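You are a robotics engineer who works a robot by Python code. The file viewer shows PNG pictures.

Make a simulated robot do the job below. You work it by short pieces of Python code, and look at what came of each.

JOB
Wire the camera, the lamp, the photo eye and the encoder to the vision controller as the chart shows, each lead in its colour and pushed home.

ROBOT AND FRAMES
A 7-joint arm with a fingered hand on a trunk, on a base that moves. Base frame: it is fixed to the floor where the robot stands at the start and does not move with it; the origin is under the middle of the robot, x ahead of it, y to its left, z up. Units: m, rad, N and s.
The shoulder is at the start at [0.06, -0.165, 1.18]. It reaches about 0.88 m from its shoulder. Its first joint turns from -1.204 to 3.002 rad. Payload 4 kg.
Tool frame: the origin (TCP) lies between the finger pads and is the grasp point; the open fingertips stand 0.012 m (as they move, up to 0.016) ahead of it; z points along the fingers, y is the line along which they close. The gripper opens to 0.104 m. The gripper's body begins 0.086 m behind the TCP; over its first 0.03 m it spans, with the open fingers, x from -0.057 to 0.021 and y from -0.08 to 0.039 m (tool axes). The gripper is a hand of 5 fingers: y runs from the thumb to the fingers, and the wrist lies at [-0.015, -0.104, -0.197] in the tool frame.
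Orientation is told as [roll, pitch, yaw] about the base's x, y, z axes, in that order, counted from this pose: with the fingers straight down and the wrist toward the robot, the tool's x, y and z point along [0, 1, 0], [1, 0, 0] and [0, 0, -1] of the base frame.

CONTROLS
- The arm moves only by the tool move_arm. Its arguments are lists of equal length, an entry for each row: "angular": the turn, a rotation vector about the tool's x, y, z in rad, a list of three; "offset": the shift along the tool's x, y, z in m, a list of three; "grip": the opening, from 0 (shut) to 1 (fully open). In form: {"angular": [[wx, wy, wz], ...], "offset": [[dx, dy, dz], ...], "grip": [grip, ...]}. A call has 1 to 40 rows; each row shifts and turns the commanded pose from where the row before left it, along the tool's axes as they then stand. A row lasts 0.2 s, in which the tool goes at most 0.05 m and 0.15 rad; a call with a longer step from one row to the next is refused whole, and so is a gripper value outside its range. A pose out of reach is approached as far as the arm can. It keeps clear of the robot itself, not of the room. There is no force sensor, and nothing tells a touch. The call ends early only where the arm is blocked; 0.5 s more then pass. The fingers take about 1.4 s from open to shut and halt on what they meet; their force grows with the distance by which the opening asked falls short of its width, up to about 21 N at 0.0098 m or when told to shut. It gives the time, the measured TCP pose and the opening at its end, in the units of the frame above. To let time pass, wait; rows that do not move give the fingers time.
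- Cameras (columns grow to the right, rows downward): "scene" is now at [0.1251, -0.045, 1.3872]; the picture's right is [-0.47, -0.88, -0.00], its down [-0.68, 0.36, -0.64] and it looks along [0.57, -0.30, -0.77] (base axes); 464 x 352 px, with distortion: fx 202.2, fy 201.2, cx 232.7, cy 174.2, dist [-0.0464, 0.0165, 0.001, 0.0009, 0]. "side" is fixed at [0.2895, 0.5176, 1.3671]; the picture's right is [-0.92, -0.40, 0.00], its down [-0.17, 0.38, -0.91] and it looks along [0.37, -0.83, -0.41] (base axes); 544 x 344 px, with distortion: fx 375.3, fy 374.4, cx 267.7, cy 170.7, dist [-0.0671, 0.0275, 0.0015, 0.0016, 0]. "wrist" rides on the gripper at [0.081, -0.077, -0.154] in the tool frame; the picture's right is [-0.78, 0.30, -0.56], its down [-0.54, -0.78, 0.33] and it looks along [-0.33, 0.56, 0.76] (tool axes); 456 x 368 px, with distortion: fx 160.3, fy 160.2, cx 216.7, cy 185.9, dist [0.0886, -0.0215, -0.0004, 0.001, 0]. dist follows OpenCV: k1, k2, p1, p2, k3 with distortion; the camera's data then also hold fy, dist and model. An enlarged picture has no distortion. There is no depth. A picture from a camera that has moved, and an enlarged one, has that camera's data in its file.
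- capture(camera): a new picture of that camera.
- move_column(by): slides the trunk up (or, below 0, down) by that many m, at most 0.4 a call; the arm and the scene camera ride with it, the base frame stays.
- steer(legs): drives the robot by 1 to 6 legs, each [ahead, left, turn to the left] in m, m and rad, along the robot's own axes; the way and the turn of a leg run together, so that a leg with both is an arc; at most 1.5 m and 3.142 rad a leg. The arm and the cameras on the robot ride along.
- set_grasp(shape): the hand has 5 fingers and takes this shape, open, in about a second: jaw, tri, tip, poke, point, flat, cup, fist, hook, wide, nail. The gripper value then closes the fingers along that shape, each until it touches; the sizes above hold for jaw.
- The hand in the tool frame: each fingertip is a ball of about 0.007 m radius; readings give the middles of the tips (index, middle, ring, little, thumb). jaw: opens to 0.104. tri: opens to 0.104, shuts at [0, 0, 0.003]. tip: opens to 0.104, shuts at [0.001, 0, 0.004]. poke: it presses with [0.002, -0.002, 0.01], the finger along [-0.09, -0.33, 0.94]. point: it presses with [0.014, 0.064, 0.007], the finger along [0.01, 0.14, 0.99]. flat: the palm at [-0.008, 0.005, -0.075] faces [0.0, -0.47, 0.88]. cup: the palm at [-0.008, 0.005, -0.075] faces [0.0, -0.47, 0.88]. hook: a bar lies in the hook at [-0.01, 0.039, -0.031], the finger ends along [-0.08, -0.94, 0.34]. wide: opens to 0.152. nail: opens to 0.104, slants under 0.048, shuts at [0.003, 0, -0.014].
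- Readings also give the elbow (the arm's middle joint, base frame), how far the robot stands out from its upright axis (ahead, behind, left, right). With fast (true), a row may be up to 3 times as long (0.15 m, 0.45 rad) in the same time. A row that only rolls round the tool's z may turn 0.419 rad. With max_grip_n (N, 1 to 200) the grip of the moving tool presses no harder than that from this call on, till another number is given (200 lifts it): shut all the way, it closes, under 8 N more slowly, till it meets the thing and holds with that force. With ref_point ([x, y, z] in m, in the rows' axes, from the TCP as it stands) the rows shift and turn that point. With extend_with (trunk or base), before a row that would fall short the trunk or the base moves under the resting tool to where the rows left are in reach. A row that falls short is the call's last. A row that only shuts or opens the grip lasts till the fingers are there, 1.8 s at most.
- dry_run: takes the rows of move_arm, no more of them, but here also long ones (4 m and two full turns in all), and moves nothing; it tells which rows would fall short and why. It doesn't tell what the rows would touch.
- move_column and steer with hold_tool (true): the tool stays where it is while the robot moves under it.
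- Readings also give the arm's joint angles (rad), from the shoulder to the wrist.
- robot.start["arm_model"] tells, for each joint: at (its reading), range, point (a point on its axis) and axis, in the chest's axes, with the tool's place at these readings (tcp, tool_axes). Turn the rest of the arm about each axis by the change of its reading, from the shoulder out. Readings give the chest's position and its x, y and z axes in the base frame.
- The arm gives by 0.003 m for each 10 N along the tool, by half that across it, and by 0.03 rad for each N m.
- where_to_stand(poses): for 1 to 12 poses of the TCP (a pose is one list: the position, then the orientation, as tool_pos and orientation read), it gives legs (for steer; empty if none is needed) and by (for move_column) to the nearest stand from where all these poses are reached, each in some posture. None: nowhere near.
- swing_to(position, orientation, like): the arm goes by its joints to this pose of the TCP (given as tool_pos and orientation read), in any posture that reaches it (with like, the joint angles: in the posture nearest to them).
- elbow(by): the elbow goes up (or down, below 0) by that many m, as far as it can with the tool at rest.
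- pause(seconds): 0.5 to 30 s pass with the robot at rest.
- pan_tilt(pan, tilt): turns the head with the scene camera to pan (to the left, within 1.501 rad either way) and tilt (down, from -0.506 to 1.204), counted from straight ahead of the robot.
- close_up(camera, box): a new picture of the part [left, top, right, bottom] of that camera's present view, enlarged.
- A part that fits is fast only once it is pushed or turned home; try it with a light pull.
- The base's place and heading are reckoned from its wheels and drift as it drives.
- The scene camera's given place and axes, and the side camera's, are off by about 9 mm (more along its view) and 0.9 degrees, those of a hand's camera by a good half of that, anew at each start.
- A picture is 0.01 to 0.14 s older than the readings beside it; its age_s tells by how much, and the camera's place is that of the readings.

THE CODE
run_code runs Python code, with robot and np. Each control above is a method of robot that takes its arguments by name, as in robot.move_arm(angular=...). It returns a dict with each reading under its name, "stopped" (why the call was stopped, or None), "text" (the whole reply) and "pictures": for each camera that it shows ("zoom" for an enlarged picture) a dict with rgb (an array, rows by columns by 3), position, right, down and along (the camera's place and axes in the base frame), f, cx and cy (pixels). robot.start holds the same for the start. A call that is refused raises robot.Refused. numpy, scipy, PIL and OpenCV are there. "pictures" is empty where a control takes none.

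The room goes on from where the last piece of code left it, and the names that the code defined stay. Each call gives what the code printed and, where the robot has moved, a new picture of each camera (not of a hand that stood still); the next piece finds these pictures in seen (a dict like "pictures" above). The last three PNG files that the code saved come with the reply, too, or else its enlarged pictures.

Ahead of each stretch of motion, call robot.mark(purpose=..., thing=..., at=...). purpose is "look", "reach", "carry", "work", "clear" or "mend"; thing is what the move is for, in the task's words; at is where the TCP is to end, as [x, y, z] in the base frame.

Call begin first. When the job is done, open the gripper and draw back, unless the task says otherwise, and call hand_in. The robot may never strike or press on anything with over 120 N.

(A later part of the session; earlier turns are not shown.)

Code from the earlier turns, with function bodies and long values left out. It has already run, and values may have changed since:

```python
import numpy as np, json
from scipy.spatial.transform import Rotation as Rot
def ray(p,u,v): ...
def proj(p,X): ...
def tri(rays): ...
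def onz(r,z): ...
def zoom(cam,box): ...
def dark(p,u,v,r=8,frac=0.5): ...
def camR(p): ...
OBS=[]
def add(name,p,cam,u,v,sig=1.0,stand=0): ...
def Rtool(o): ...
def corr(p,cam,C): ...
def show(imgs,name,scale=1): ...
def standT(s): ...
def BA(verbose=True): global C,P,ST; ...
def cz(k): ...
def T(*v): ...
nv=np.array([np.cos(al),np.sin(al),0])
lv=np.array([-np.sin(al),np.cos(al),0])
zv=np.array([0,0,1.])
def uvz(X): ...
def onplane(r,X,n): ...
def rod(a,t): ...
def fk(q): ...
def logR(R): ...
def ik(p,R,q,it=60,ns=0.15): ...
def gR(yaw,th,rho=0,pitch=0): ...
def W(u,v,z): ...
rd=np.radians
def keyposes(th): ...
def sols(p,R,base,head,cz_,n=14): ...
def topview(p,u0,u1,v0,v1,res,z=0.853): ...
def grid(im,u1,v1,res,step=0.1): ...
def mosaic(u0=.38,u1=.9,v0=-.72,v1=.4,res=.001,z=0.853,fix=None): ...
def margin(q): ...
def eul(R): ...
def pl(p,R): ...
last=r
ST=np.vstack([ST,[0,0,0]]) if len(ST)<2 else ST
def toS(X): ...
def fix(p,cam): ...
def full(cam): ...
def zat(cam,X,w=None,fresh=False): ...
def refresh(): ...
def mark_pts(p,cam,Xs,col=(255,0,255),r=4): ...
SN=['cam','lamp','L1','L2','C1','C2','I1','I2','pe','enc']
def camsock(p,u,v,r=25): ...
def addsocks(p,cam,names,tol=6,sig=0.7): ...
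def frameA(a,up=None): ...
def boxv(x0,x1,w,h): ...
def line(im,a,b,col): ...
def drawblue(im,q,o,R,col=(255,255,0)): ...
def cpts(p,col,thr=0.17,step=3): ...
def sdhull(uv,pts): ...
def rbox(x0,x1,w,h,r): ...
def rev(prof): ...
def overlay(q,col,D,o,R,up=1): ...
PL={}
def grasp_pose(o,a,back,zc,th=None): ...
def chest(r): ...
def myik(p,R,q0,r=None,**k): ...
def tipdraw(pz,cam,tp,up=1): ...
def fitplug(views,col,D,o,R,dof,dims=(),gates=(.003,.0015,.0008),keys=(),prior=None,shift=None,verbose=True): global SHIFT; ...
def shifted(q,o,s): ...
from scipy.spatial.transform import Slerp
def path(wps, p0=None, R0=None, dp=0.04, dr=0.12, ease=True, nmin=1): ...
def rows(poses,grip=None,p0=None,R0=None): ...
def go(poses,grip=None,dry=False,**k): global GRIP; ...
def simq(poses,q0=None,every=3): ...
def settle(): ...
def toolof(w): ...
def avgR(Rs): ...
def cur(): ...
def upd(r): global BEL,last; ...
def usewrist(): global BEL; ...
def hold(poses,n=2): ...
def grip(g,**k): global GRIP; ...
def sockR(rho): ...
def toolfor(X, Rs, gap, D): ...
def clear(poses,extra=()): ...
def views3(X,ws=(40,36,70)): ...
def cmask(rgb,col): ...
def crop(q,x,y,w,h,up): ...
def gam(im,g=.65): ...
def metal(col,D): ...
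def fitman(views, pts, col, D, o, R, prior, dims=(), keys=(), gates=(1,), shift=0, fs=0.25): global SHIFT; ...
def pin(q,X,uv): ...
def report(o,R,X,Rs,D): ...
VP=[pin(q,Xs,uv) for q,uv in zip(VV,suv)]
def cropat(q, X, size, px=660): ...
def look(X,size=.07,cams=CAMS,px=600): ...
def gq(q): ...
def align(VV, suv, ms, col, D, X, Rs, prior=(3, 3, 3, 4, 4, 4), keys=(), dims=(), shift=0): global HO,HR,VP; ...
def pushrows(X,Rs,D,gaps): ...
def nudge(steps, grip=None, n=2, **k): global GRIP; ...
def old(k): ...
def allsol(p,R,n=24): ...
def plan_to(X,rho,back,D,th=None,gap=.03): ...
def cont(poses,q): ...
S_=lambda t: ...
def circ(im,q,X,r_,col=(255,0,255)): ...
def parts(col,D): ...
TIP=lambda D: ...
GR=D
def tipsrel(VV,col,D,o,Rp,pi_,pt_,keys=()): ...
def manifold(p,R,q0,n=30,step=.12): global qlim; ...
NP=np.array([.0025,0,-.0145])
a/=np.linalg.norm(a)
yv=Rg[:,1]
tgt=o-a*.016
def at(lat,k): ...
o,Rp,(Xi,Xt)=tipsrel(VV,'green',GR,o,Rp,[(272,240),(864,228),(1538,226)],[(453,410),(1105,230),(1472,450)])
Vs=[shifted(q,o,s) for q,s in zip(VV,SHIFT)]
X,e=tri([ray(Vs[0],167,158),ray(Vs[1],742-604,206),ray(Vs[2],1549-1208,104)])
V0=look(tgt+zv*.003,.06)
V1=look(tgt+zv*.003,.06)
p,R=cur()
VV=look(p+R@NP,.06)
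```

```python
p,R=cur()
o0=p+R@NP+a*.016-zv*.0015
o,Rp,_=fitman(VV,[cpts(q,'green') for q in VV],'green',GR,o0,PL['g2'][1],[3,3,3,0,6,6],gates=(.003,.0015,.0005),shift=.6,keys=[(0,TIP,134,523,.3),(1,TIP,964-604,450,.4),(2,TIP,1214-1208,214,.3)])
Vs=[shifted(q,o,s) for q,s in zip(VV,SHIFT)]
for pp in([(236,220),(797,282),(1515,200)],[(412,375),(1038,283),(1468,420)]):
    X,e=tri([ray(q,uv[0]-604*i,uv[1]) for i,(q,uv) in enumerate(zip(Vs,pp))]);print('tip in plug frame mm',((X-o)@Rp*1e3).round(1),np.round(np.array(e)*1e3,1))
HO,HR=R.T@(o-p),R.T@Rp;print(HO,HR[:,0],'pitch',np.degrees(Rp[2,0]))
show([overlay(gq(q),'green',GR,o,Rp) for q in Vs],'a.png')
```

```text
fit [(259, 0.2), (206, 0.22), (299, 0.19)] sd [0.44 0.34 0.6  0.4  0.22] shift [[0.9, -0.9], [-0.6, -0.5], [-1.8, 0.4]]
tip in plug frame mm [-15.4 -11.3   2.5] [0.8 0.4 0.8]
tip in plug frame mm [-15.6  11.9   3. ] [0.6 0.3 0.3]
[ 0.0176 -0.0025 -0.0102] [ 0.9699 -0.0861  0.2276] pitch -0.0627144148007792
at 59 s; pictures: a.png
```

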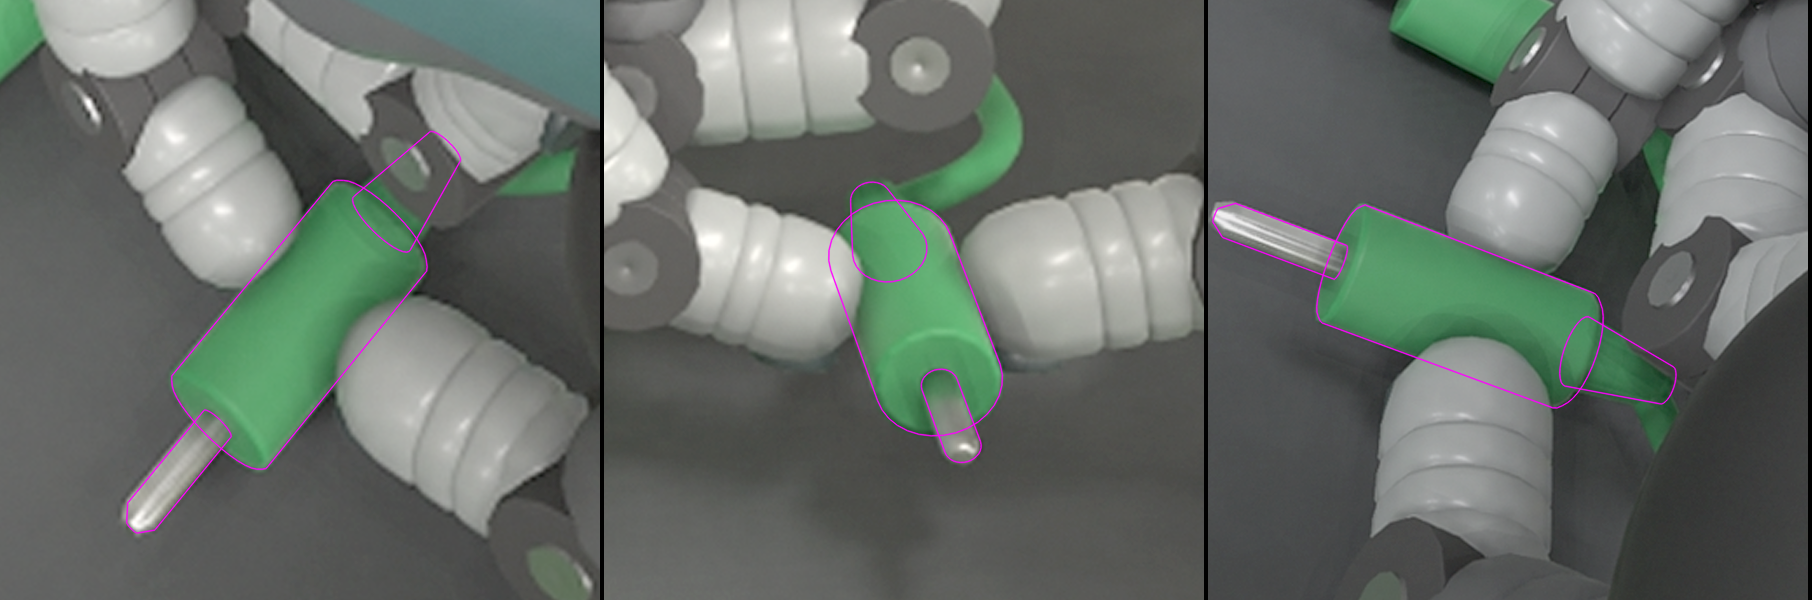

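```python
HAND=[((-.015,-.104,-.197),.055),((-.015,-.05,-.13),.045),((.081,-.077,-.154),.025),((.012,.03,-.07),.012),((-.046,.02,-.06),.012),((-.048,.016,-.035),.009),((-.03,.025,-.025),.009),((-.012,.034,-.02),.009),((.004,.046,-.040),.009),((.003,.030,-.019),.008),((.003,-.037,-.021),.009),((.0,-.04,-.065),.016),((.003,.011,-.014),.007),((.003,-.013,-.016),.008)]
HANDN=HAND
Xe=toS(P['enc']);print(uvz(Xe))
for rho in(15,):
    RS=sockR(rd(rho));pe_,Re_=toolfor(Xe,RS,.04,GR)
    sl=Slerp([0,1],Rot.from_matrix([R,Re_]));S_=lambda t:sl(t).as_matrix()
    ps_=path([(W(.475,-.31,.895),S_(.08)),(W(.55,-.49,.935),S_(.45)),(W(.67,-.60,.915),S_(.88)),(pe_,Re_)],dp=.035,dr=.11)
    ex=[toolfor(Xe,RS,g,GR) for g in(.01,-.013,-.024)]
    print(len(ps_));simq(ps_+ex);clear(ps_+ex[:2]);go(ps_+ex,dry=True)
```

```text
[ 0.8403 -0.6085  0.8926]
22
0 0.000 m0.23 [ 0.37  1.56 -1.6   2.28 -0.59 -0.48  1.99] el [ 0.36 -0.58  1.3 ] wr [ 0.39 -0.37  1.06]
3 0.000 m0.27 [ 0.43  1.77 -1.6   2.25 -0.68 -0.38  2.4 ] el [ 0.33 -0.59  1.37] wr [ 0.41 -0.43  1.1 ]
6 0.000 m0.35 [ 0.7   1.9  -1.76  2.16 -0.42 -0.29  2.43] el [ 0.29 -0.59  1.39] wr [ 0.42 -0.49  1.12]
9 0.000 m0.46 [ 0.76  1.92 -1.74  2.05  0.07 -0.3   2.24] el [ 0.28 -0.59  1.39] wr [ 0.45 -0.52  1.13]
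12 0.000 m0.58 [ 0.72  1.87 -1.63  1.93  0.49 -0.41  2.14] el [ 0.29 -0.59  1.38] wr [ 0.48 -0.54  1.13]
15 0.000 m0.75 [ 0.7   1.76 -1.5   1.76  0.82 -0.59  2.11] el [ 0.32 -0.59  1.36] wr [ 0.54 -0.55  1.13]
18 0.000 m0.90 [ 0.7   1.57 -1.35  1.5   1.04 -0.83  2.1 ] el [ 0.36 -0.58  1.31] wr [ 0.62 -0.56  1.12]
21 0.000 m0.98 [ 0.77  1.22 -1.2   1.03  1.07 -1.03  2.01] el [ 0.44 -0.53  1.23] wr [ 0.72 -0.55  1.09]
24 0.000 m0.53 [ 0.92  0.96 -1.12  0.57  1.03 -1.04  1.74] el [ 0.5  -0.47  1.2 ] wr [ 0.79 -0.55  1.09]
{'table': (0.027, 21, 7), 'enc': (0.005, 23, 10)}
every row is in reach
fingertips at the last pose, as now bent (base frame): [[0.649, -0.814, 0.889], [0.632, -0.803, 0.929], [0.616, -0.796, 0.933], [0.605, -0.792, 0.936], [0.656, -0.793, 0.898]]
at 59 s; pictures: scene, wrist, side
```

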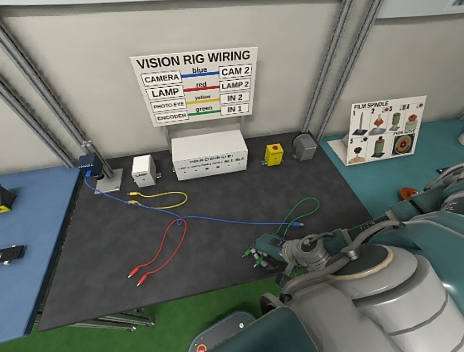

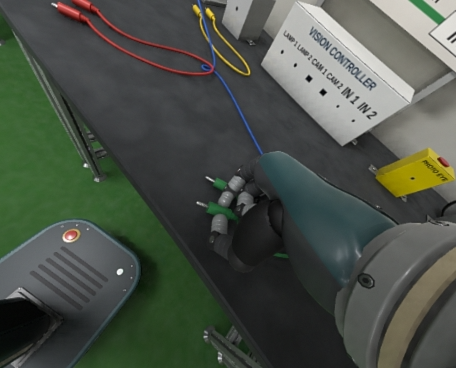

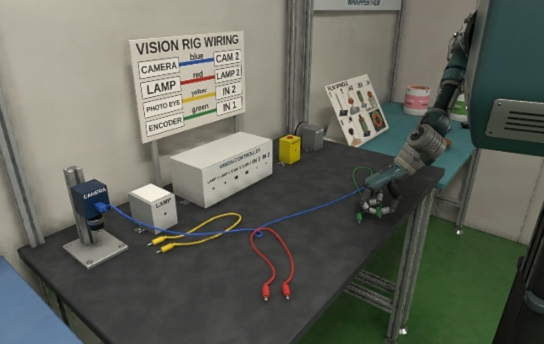

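```python
RS=sockR(rd(35));pe_,Re_=toolfor(Xe,RS,.04,GR)
p,R=cur();sl=Slerp([0,1],Rot.from_matrix([R,Re_]));S_=lambda t:sl(t).as_matrix()
ps_=path([(W(.475,-.31,.895),S_(.08)),(W(.55,-.49,.94),S_(.48)),(W(.65,-.60,.955),S_(.9)),(pe_-nv*.05+zv*.06,Re_)],dp=.035,dr=.11)
ex=[(ps_[-1][0]+nv*d,Re_) for d in(.03,.065)]
simq(ps_+ex);r=go(ps_+ex,dry=True)
if 'every row is in reach' in r['text']:
    go(ps_)
    p,R=cur();show([zat('wrist',p+R@HO,80)['rgb'],zat('side',W(.6,-.5,.88),130)['rgb']],'a.png',1.5)
```

```text
0 0.000 m0.23 [ 0.37  1.56 -1.59  2.28 -0.58 -0.46  1.99] el [ 0.36 -0.58  1.3 ] wr [ 0.39 -0.37  1.06]
3 0.000 m0.29 [ 0.48  1.77 -1.62  2.22 -0.64 -0.28  2.39] el [ 0.32 -0.59  1.37] wr [ 0.42 -0.44  1.1 ]
6 0.000 m0.40 [ 0.69  1.89 -1.72  2.11 -0.23 -0.13  2.29] el [ 0.29 -0.59  1.39] wr [ 0.44 -0.49  1.12]
9 0.000 m0.52 [ 0.47  1.92 -1.5   1.99  0.33 -0.06  2.11] el [ 0.3  -0.58  1.41] wr [ 0.46 -0.54  1.14]
12 0.000 m0.60 [-0.02  1.97 -1.13  1.85  0.84  0.02  2.05] el [ 0.35 -0.56  1.44] wr [ 0.49 -0.57  1.15]
15 0.000 m0.40 [-0.65  2.16 -0.81  1.7   1.13  0.25  2.35] el [ 0.45 -0.51  1.46] wr [ 0.53 -0.6   1.16]
18 0.000 m0.01 [-1.03  2.36 -0.76  1.5   1.08  0.49  2.99] el [ 0.52 -0.44  1.43] wr [ 0.58 -0.62  1.17]
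19 0.056 m0.00 [-1.15  2.48 -0.82  1.41  1.24  0.66  3.  ] el [ 0.55 -0.41  1.42] wr [ 0.62 -0.62  1.19]
20 0.150 m0.00 [-1.15  2.56 -0.85  1.3   1.26  0.73  3.  ] el [ 0.56 -0.38  1.42] wr [ 0.67 -0.61  1.22]
21 0.183 m0.00 [-1.15  2.57 -0.86  1.25  1.25  0.75  3.  ] el [ 0.56 -0.38  1.42] wr [ 0.68 -0.61  1.24]
22 0.216 m0.00 [-1.15  2.57 -0.87  1.16  1.23  0.77  3.  ] el [ 0.56 -0.38  1.42] wr [ 0.7  -0.62  1.26]
23 0.259 m0.00 [-1.15  2.57 -0.9   1.04  1.21  0.8   3.  ] el [ 0.56 -0.38  1.42] wr [ 0.73 -0.62  1.29]
every row is in reach
fingertips at the last pose, as now bent (base frame): [[0.602, -0.8, 0.945], [0.582, -0.802, 0.986], [0.565, -0.796, 0.99], [0.554, -0.793, 0.993], [0.608, -0.783, 0.961]]
t=66.6 stopped: None tcp(uvz) [ 0.7237 -0.6038  0.9402] gap 0.0076 q [0.017, 1.094, 0.195, 1.182, 1.007, -1.433, 1.599] chest z 1.3229
   err mm [ 0.9 -2.7 -0.3] rad [-0.0003  0.0035 -0.001 ]
at 67 s; pictures: scene, wrist, side, a.png
```

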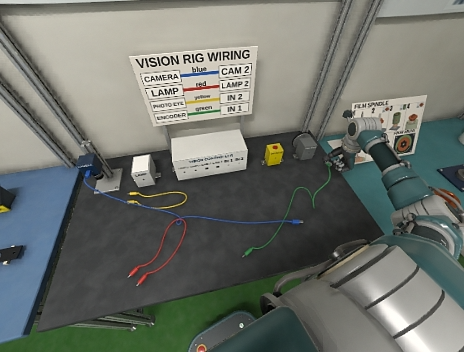

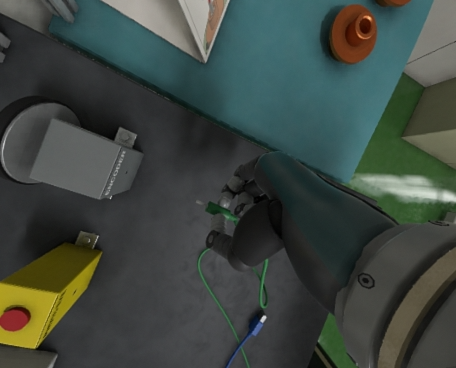

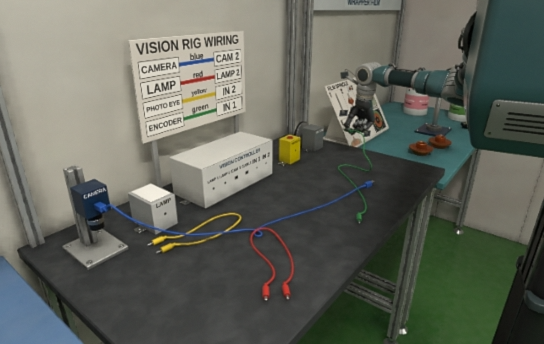

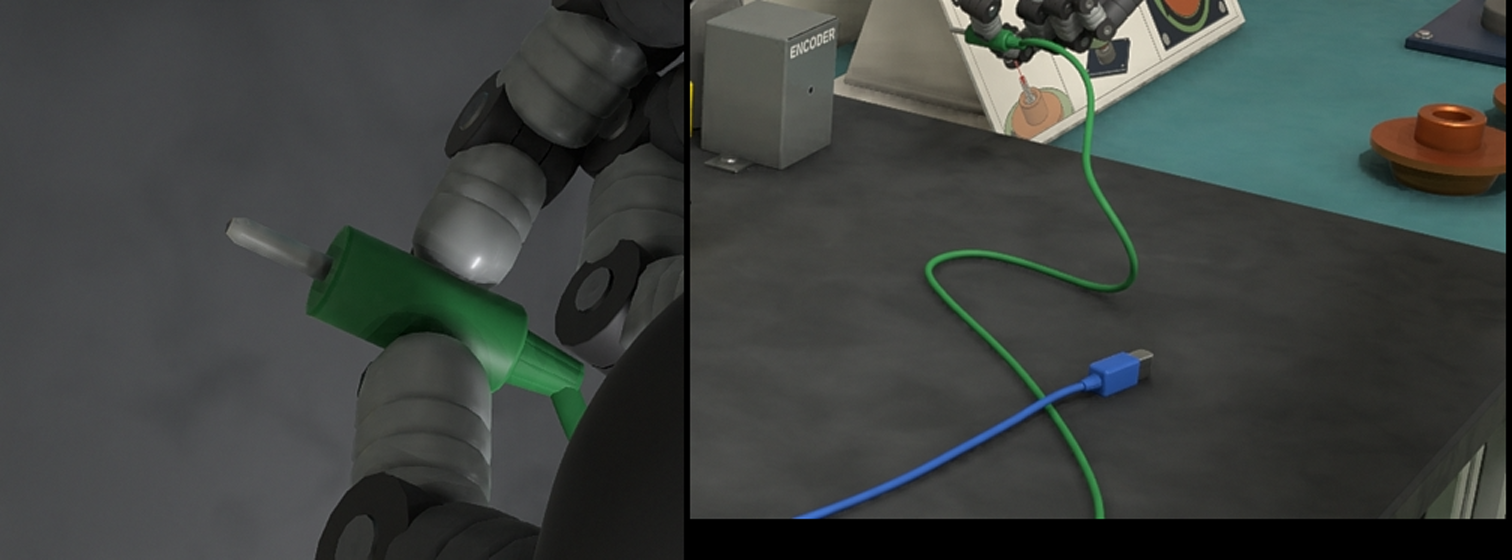

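```python
p,R=cur();VV=look(p+R@HO-R@HR[:,0]*.01,.075);show([gam(q['rgb']) for q in VV],'a.png')
```

```text
at 67 s; pictures: a.png
```

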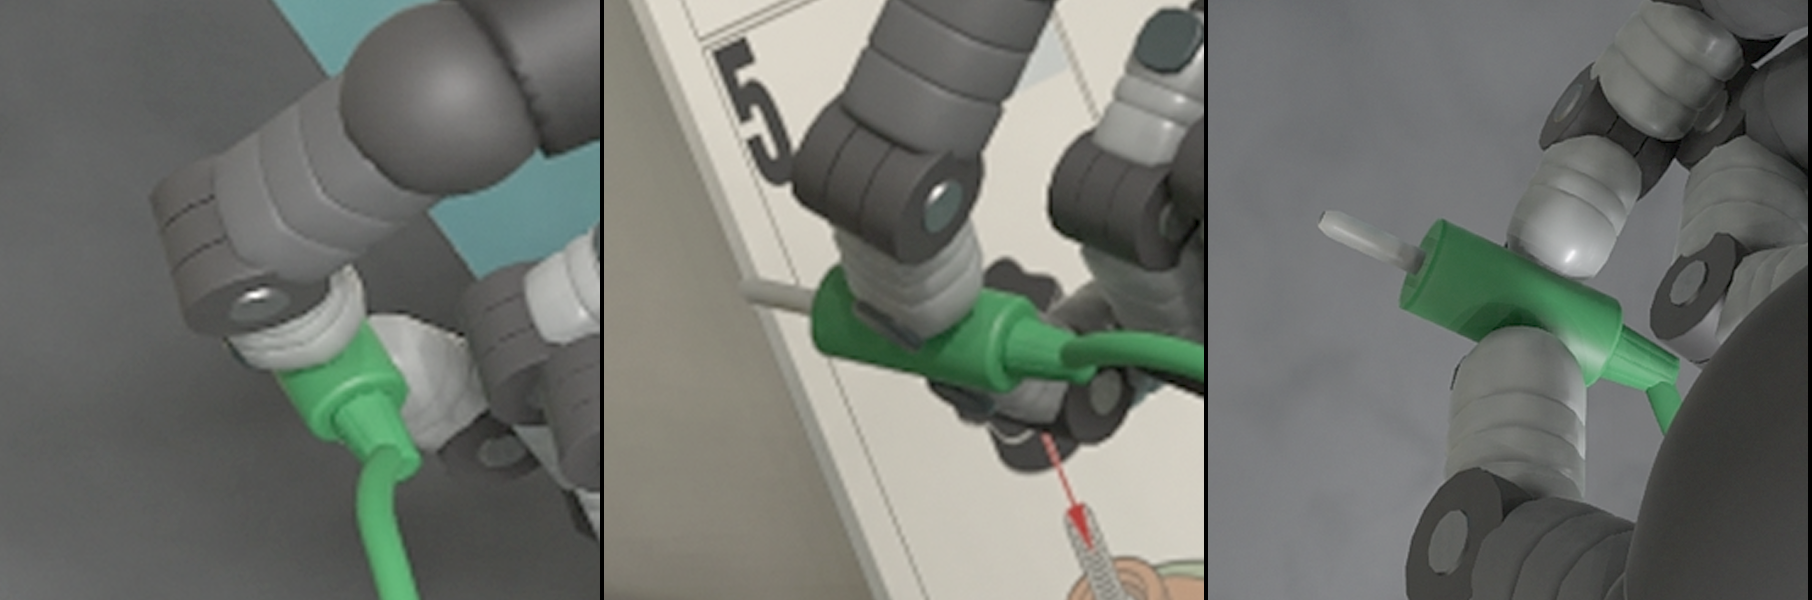

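```python
def fitround(VV,col,D,tips,shift=.6,prior=(3,3,3,0,10,10),gates=(.003,.0012,.0005),extra=()):
    p,R=cur();keys=[(i,TIP,uv[0]-604*i,uv[1],.25) for i,uv in enumerate(tips) if uv is not None]+[(i,X,u-604*i,v,s) for i,X,u,v,s in extra]
    o,Rp,_=fitman(VV,[cpts(q,col) for q in VV],col,D,p+R@HO,R@HR,prior,gates=gates,shift=shift,keys=keys)
    ho,hr=R.T@(o-p),R.T@Rp
    print('in hand',ho,'axis',hr[:,0],'theta %.1f yaw %.1f'%(np.degrees(np.arctan2(hr[2,0],hr[0,0])),np.degrees(np.arcsin(hr[1,0]))))
    show([overlay(gq(shifted(q,o,s)),col,D,o,Rp) for q,s in zip(VV,SHIFT)],'fit.png');return o,Rp,ho,hr
o,Rp,ho,hr=fitround(VV,'green',GR,[None,(740,289),(1322,217)])
```

```text
fit [(127, 0.24), (219, 0.25), (232, 0.23)] sd [0.39 0.52 0.38 0.29 0.32] shift [[0.9, 0.9], [0.5, 0.3], [-1.4, 0.6]]
in hand [ 0.0179 -0.0001 -0.0083] axis [ 0.9766 -0.0294  0.2131] theta 12.3 yaw -1.7
at 67 s; pictures: fit.png
```

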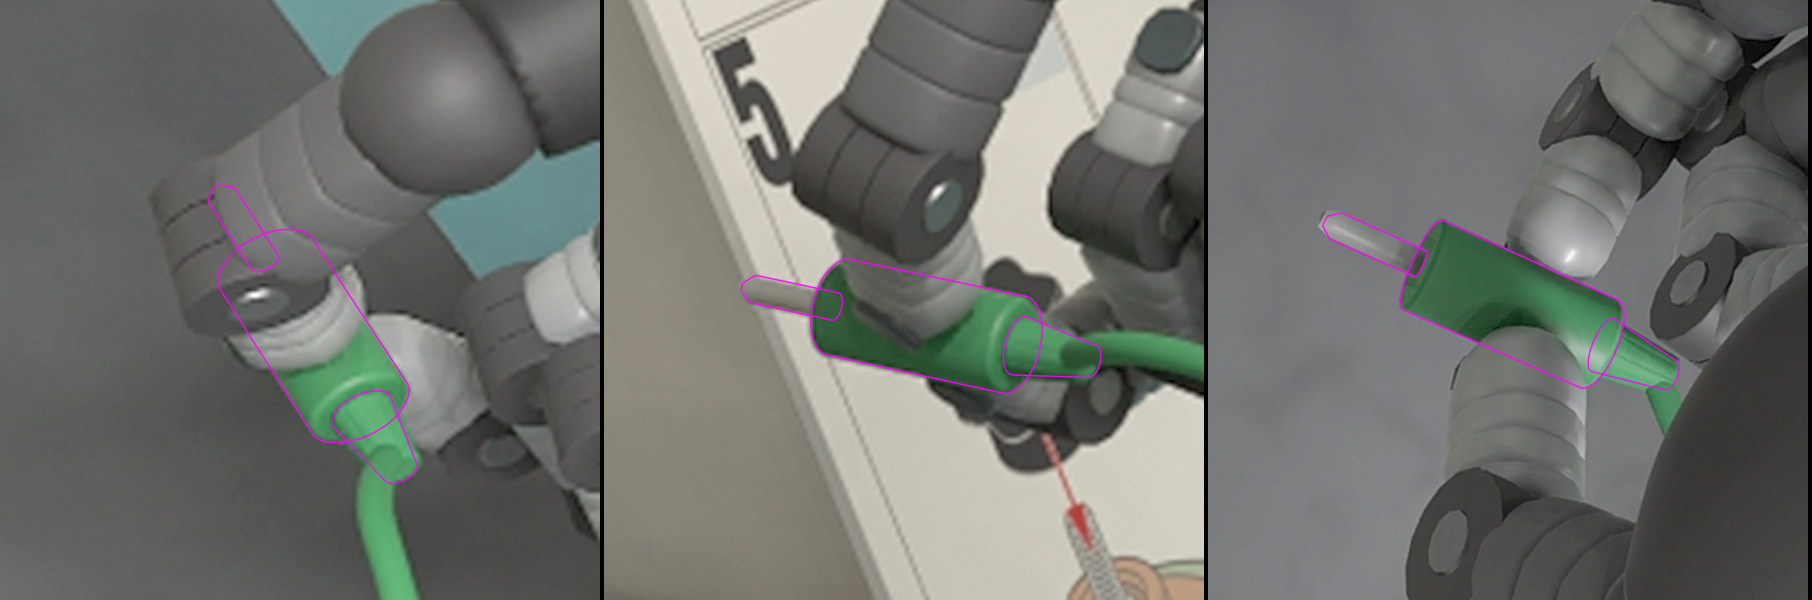

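```python
HO,HR=ho,hr
upd(robot.steer(legs=[[float(nv[0]*.05),float(nv[1]*.05),0.0]]))
upd(robot.move_column(by=-0.058));print(last['robot x, y, heading'],last['stands out'])
STAND=2;ST=np.vstack([ST[:2],ST[1]])
refresh();ims=[];Zs={}
for cam,keys in(('scene',['lamp','L2','I1','pe']),('wrist',['enc'])):
    for k in keys:
        Zs[cam,k]=zat(cam,toS(P[k]));ims.append(gam(mark_pts(Zs[cam,k],cam,[toS(P[n]) for n in SN])))
Zs['side','enc']=zat('side',toS(P['enc']),50);ims.append(mark_pts(Zs['side','enc'],'side',[toS(P[n]) for n in SN]))
show(ims[:3],'a.png');show(ims[3:],'b.png')
```

```text
t=68.2 stopped: None tcp(uvz) [ 0.773  -0.6026  0.9385] gap 0.0076 q [0.023, 1.093, 0.192, 1.18, 1.007, -1.433, 1.599] chest z 1.3216
t=69.6 stopped: None tcp(uvz) [ 0.7733 -0.6016  0.8826] gap 0.0076 q [0.017, 1.094, 0.197, 1.185, 1.007, -1.436, 1.602] chest z 1.2623
[0.1721, -0.1595, -0.001] [0.438, 0.24, 0.24, 0.696]
at 70 s; pictures: scene, wrist, side, a.png, b.png
```

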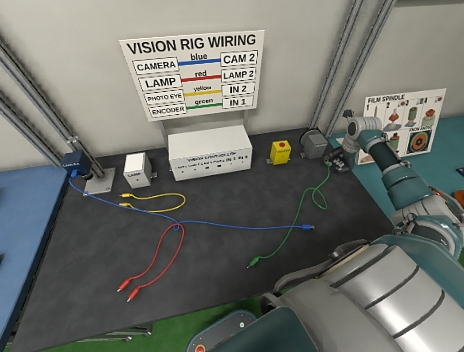

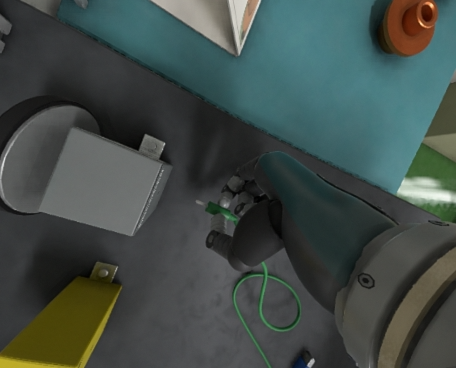

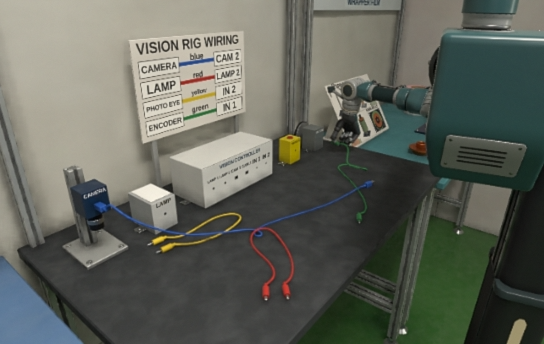

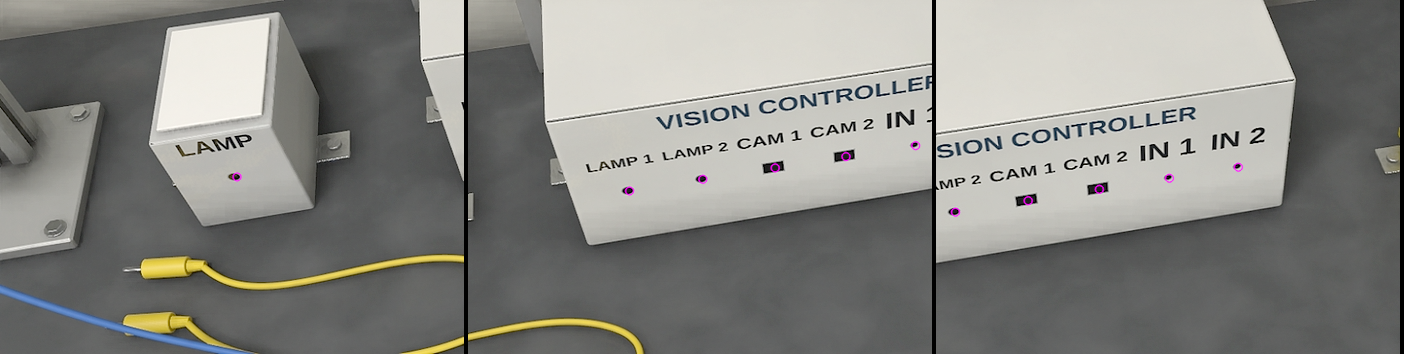

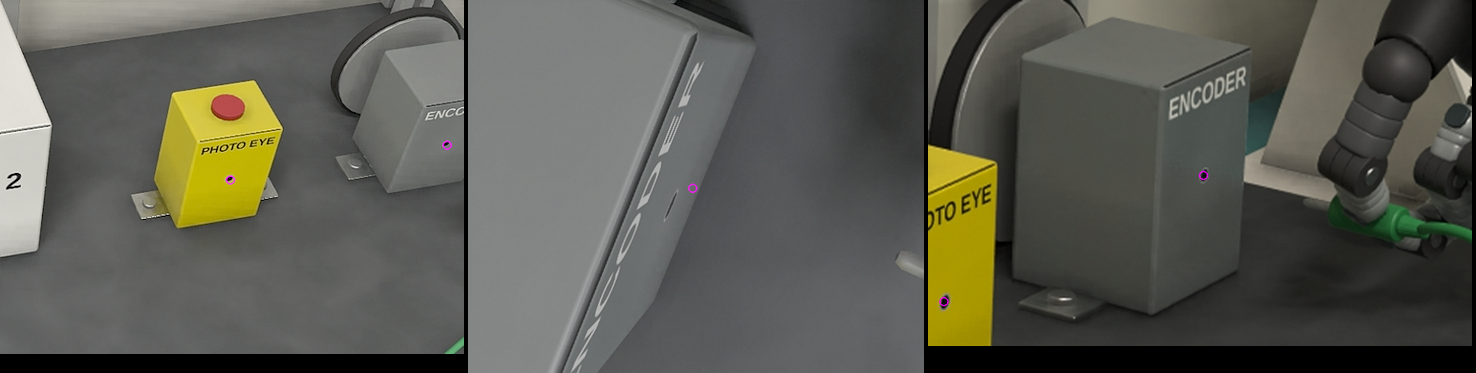

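```python
for (cam,k),ns in {('scene','lamp'):['lamp'],('scene','L2'):['L1','L2','C1'],('scene','I1'):['C2','I1','I2'],('scene','pe'):['pe','enc'],('side','enc'):['enc','pe']}.items():
    addsocks(Zs[cam,k],cam,ns,sig=1.0)
add('enc',Zs['wrist','enc'],'wrist',673-468,205,1,2);OBS[-1]['sig']=.005
BA()
for n in SN: print(n,uvz(toS(P[n])))
Xe=toS(P['enc'])
VV=look(Xe-nv*.034,.105);show([gam(q['rgb']) for q in VV],'a.png');print([proj(q,Xe)[0]+[604*i,0] for i,q in enumerate(VV)])
```

```text
scene lamp d=-2.8 -0.2 
scene L1 d=-1.9 -0.4 
scene L2 d=-1.7 -0.5 
scene C1 d=-1.8 -0.6 
scene C2 d=-1.6 -0.9 
scene I1 d=-1.4 -0.9 
scene I2 d=-1.3 -0.9 
scene pe d=-1.1 -1.2 
scene enc d=-1.1 -1.3 
side enc d=0.7 0.2 
rms 0.49987507117354174
scene [ 0.0072  0.0055 -0.0112 -0.0118 -0.0016 -0.0178]
side [ 0.0037 -0.0004  0.0036  0.002  -0.0053 -0.0047]
wrist [-0.0014 -0.0006 -0.0001 -0.0086  0.0035  0.002 ]
stands [[ 0.      0.      0.    ]
 [ 0.     -0.0018  0.0022]
 [-0.0002 -0.0011  0.0006]]
cam [0.8375 0.2719 0.9886]
lamp [0.838  0.1126 0.8957]
L1 [ 0.8388 -0.0517  0.9004]
L2 [ 0.839  -0.0975  0.9003]
C1 [ 0.839  -0.1435  0.9003]
C2 [ 0.8393 -0.1893  0.9002]
I1 [ 0.8394 -0.2352  0.9001]
I2 [ 0.8397 -0.2811  0.9   ]
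pe [ 0.8408 -0.4459  0.8944]
enc [ 0.8416 -0.6058  0.8941]
[array([207.3237, 166.3124]), array([737.268 , 259.2868]), array([1318.1417,  228.6585])]
at 70 s; pictures: a.png
```

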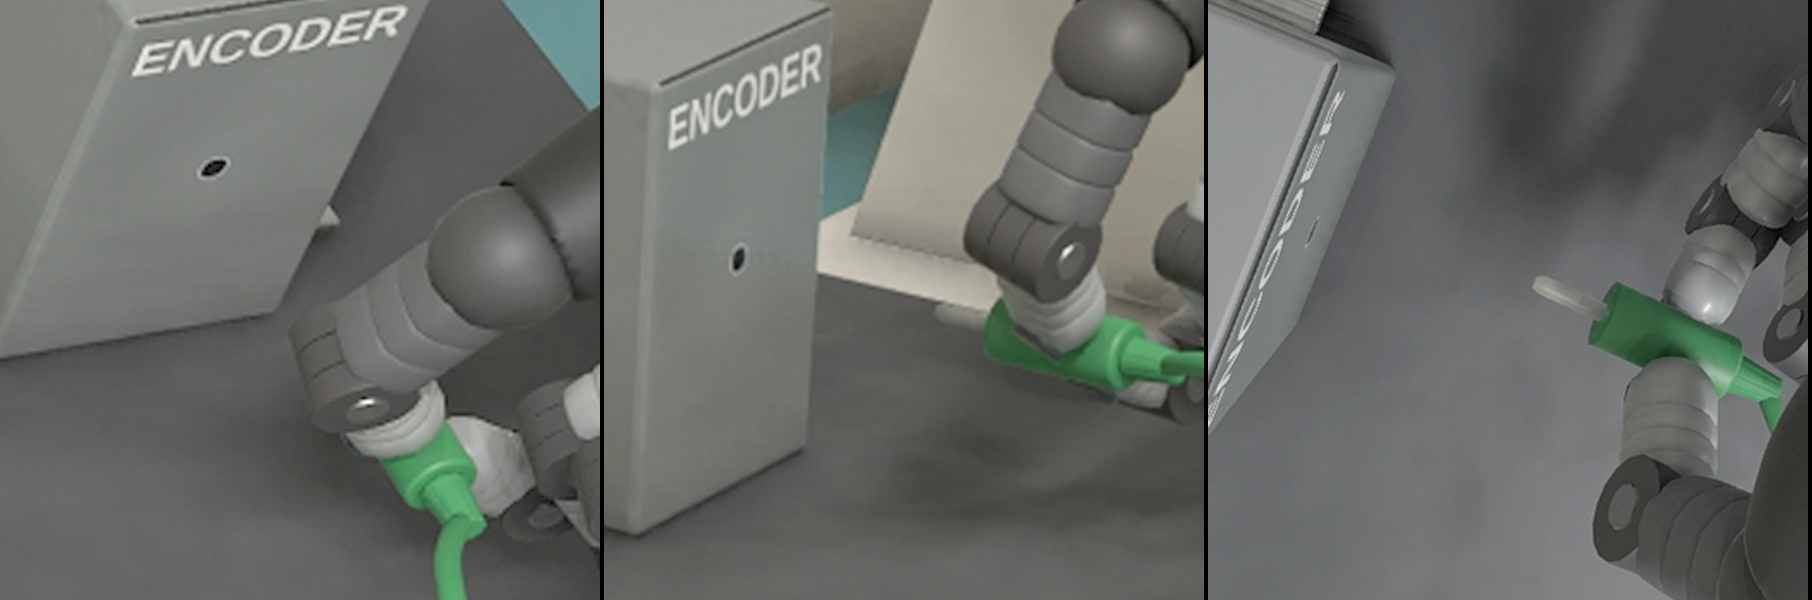

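```python
def alignround(VV,suv,tips,col,D,X,Rs,shift=.15,prior=(4,4,4,0,8,8),**k):
    global HO,HR,VP
    VP=[pin(q,X,np.array(uv)-[604*i,0]) if uv is not None else q for i,(q,uv) in enumerate(zip(VV,suv))]
    sh=[shift if uv is not None else 1.5 for uv in suv]
    o,Rp,ho,hr=fitround(VP,col,D,tips,shift=sh,prior=prior,**k);report(o,Rp,X,Rs,D);HO,HR=ho,hr;return o,Rp
suv=[(213,167.5),(738,259),(1313,232)]
Xs,e=tri([ray(q,uv[0]-604*i,uv[1]) for i,(q,uv) in enumerate(zip(VV,suv))]);print(uvz(Xs),e)
o,Rp=alignround(VV,suv,[None,(936,312),(1535,283)],'green',GR,Xs,RS,gates=(.004,.002,.001,.0005))
```

```text
[ 0.8415 -0.6057  0.8944] [0.0009134316640998345, 0.00021016704574012654, 0.0009429556853002152]
fit [(95, 0.21), (149, 0.22), (154, 0.27)] sd [0.13 0.18 0.14 0.27 0.31] shift [[-0.0, 0.1], [-0.1, -0.1], [0.1, -0.0]]
in hand [ 0.0191 -0.0003 -0.0085] axis [ 0.9762 -0.0333  0.2145] theta 12.4 yaw -1.9
tip rel. socket (along,left,up) mm [-38.37  -4.69  -2.4 ] axis yaw/pitch deg [-2.9 -1.2] rot err [-0.   1.2 -2.9]
at 70 s; pictures: fit.png
```

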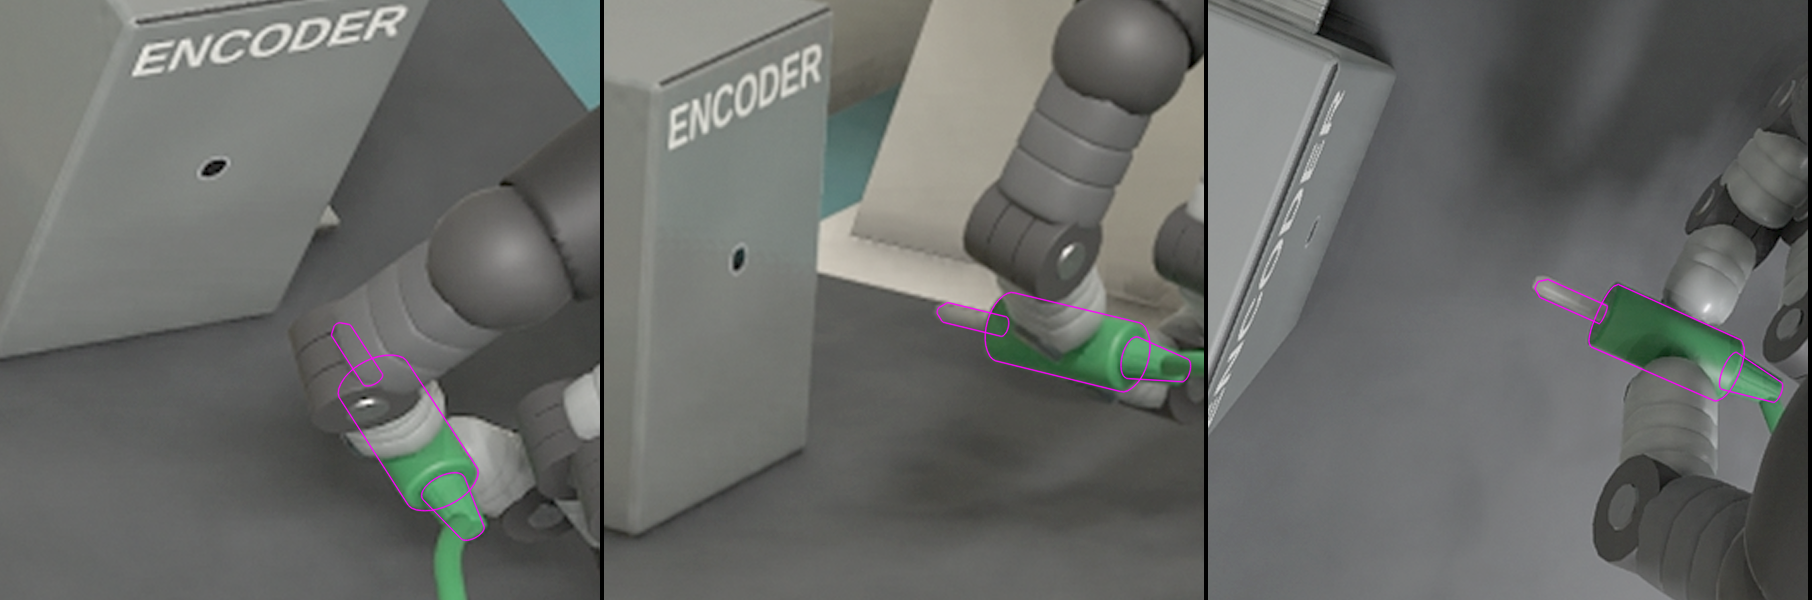

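```python
Xk,e=tri([ray(VP[1],831-604,14),ray(VP[2],1336-1208,65)]);print('corner rel',uvz(Xk-Xs),e)
go(hold(path([toolfor(Xs,RS,.02,GR),toolfor(Xs,RS,.004,GR)],dp=.014,dr=.06)))
VV=look(Xs-nv*.016,.08);W2=look(Xk,.05,cams=['wrist'])[0]
show([gam(q['rgb']) for q in VV],'a.png');show([gam(W2['rgb'])],'b.png');print([proj(q,Xs)[0]+[604*i,0] for i,q in enumerate(VV)],proj(W2,Xk))
```

```text
corner rel [ 0.0014 -0.0286  0.038 ] [0.0003147805401508351, 0.00031478054015082605]
t=71.5 stopped: None tcp(uvz) [ 0.8074 -0.5984  0.8849] gap 0.0076 q [0.246, 1.065, 0.054, 1.051, 0.958, -1.426, 1.508] chest z 1.2624
   err mm [-0.1  0.1  0.5] rad [-0.0033  0.0034 -0.0023]
[array([242.7856, 217.4697]), array([801.0455, 274.8741]), array([1397.9446,  251.4349])] [[300. 300.]]
at 71 s; pictures: scene, wrist, side, a.png, b.png
```

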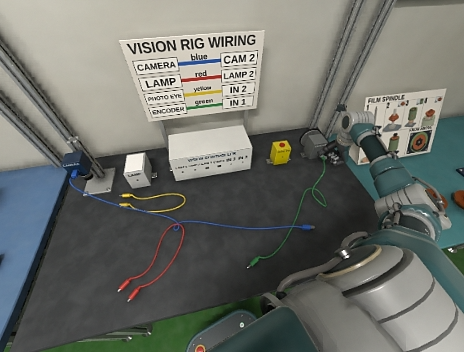

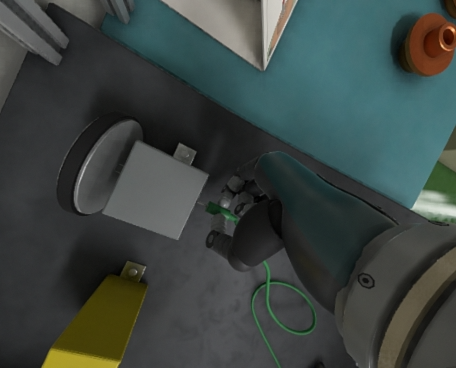

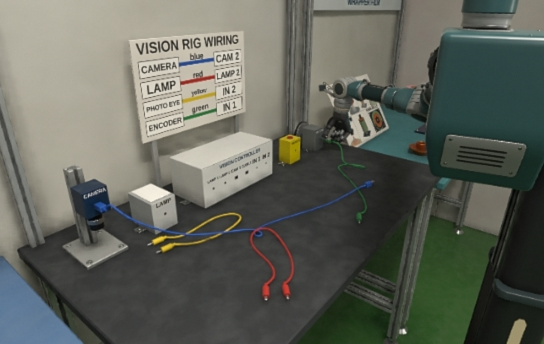

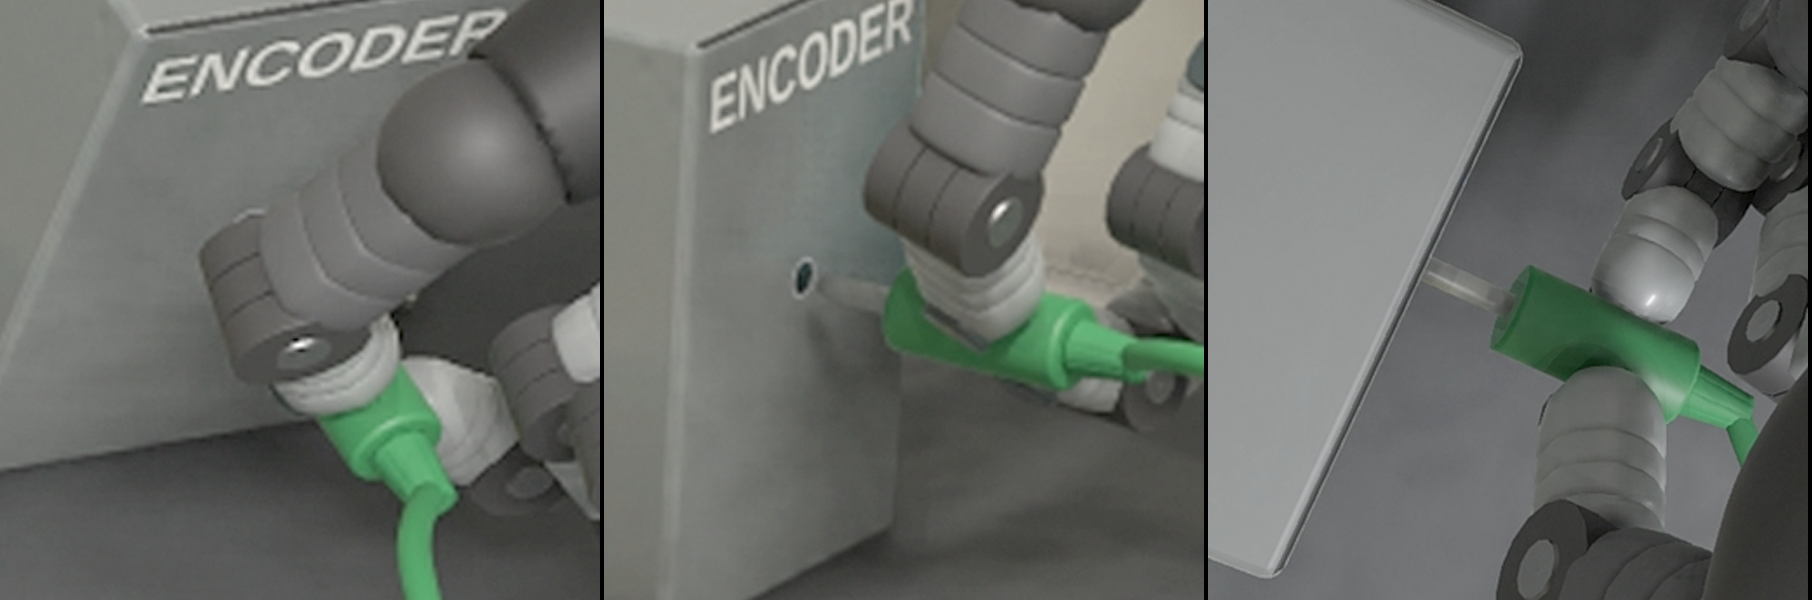

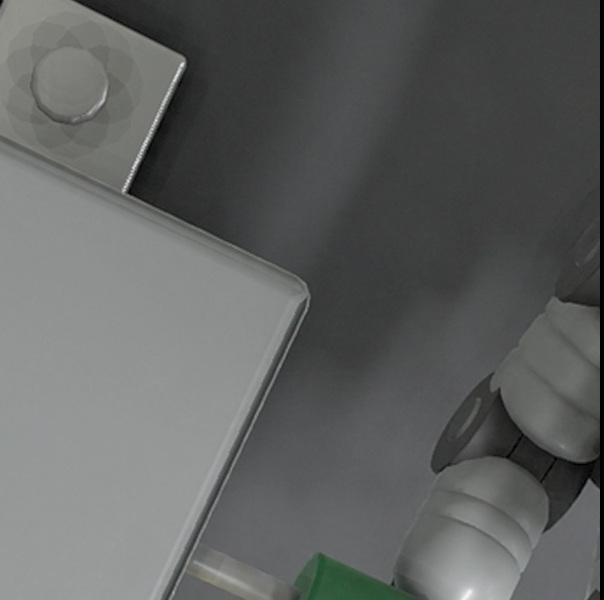

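```python
def viaref(q,Wq,Xk,uv,X,i=2):
    d=(np.array(uv)-proj(Wq,Xk)[0])/Wq['f']*q['f']
    ratio=((Xk-q['position'])@q['along'])/((X-q['position'])@q['along'])
    return proj(q,X)[0]+d*(1+ratio)/2+[604*i,0]
uvw=viaref(VV[2],W2,Xk,(305,294),Xs);print(uvw)
o,Rp=alignround(VV,[(245,227),(804,277),uvw],[None,(821,283),None],'green',GR,Xs,RS,shift=.25,prior=(3,3,3,0,3,3),gates=(.002,.001,.0005))
```

```text
[1401.5769  247.0761]
fit [(113, 0.22), (203, 0.19), (211, 0.27)] sd [0.19 0.26 0.19 0.28 0.35] shift [[0.5, -0.1], [-0.3, 0.4], [-0.0, 0.3]]
in hand [ 0.0192 -0.0014 -0.0081] axis [ 0.9784 -0.0309  0.2044] theta 11.8 yaw -1.8
tip rel. socket (along,left,up) mm [-3.87  1.02  0.83] axis yaw/pitch deg [-0.6  0.3] rot err [-0.2 -0.3 -0.6]
at 71 s; pictures: fit.png
```

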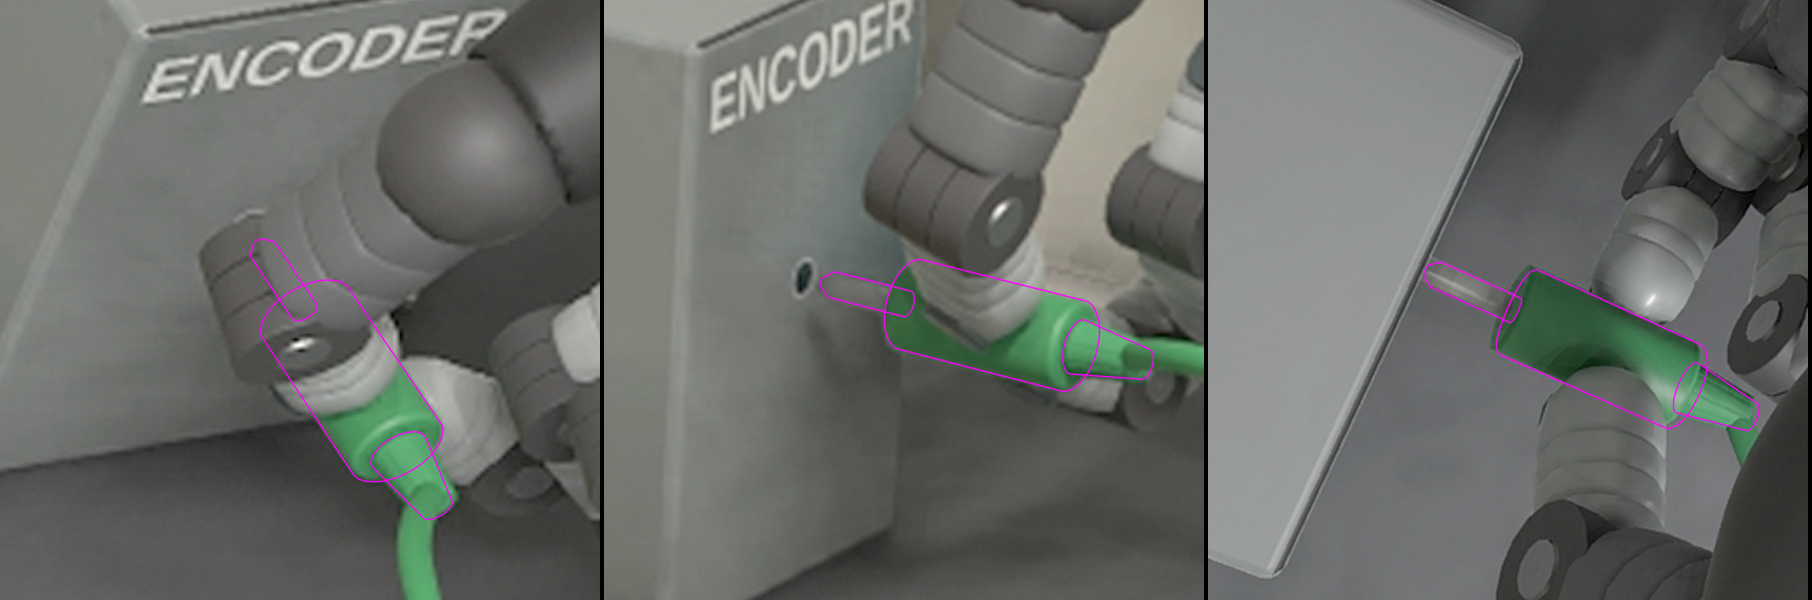

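```python
Xs=Xs+lv*.0002+zv*.0002
robot.mark(purpose='work',thing='green lead plug into the encoder',at=[float(x) for x in toolfor(Xs,RS,-.0135,GR)[0]])
go(hold(pushrows(Xs,RS,GR,[.0025,.001,-.001,-.003,-.0055])))
VV=look(Xs-nv*.012,.07);p,R=cur();show([gam(q['rgb']) for q in VV],'a.png')
```

```text
t=73.3 stopped: None tcp(uvz) [ 0.8151 -0.6012  0.8833] gap 0.0076 q [0.319, 1.051, 0.021, 0.984, 0.946, -1.422, 1.463] chest z 1.2624
   err mm [-2.  -1.3 -1.1] rad [ 0.002  -0.0073 -0.0008]
at 73 s; pictures: scene, wrist, side, a.png
```

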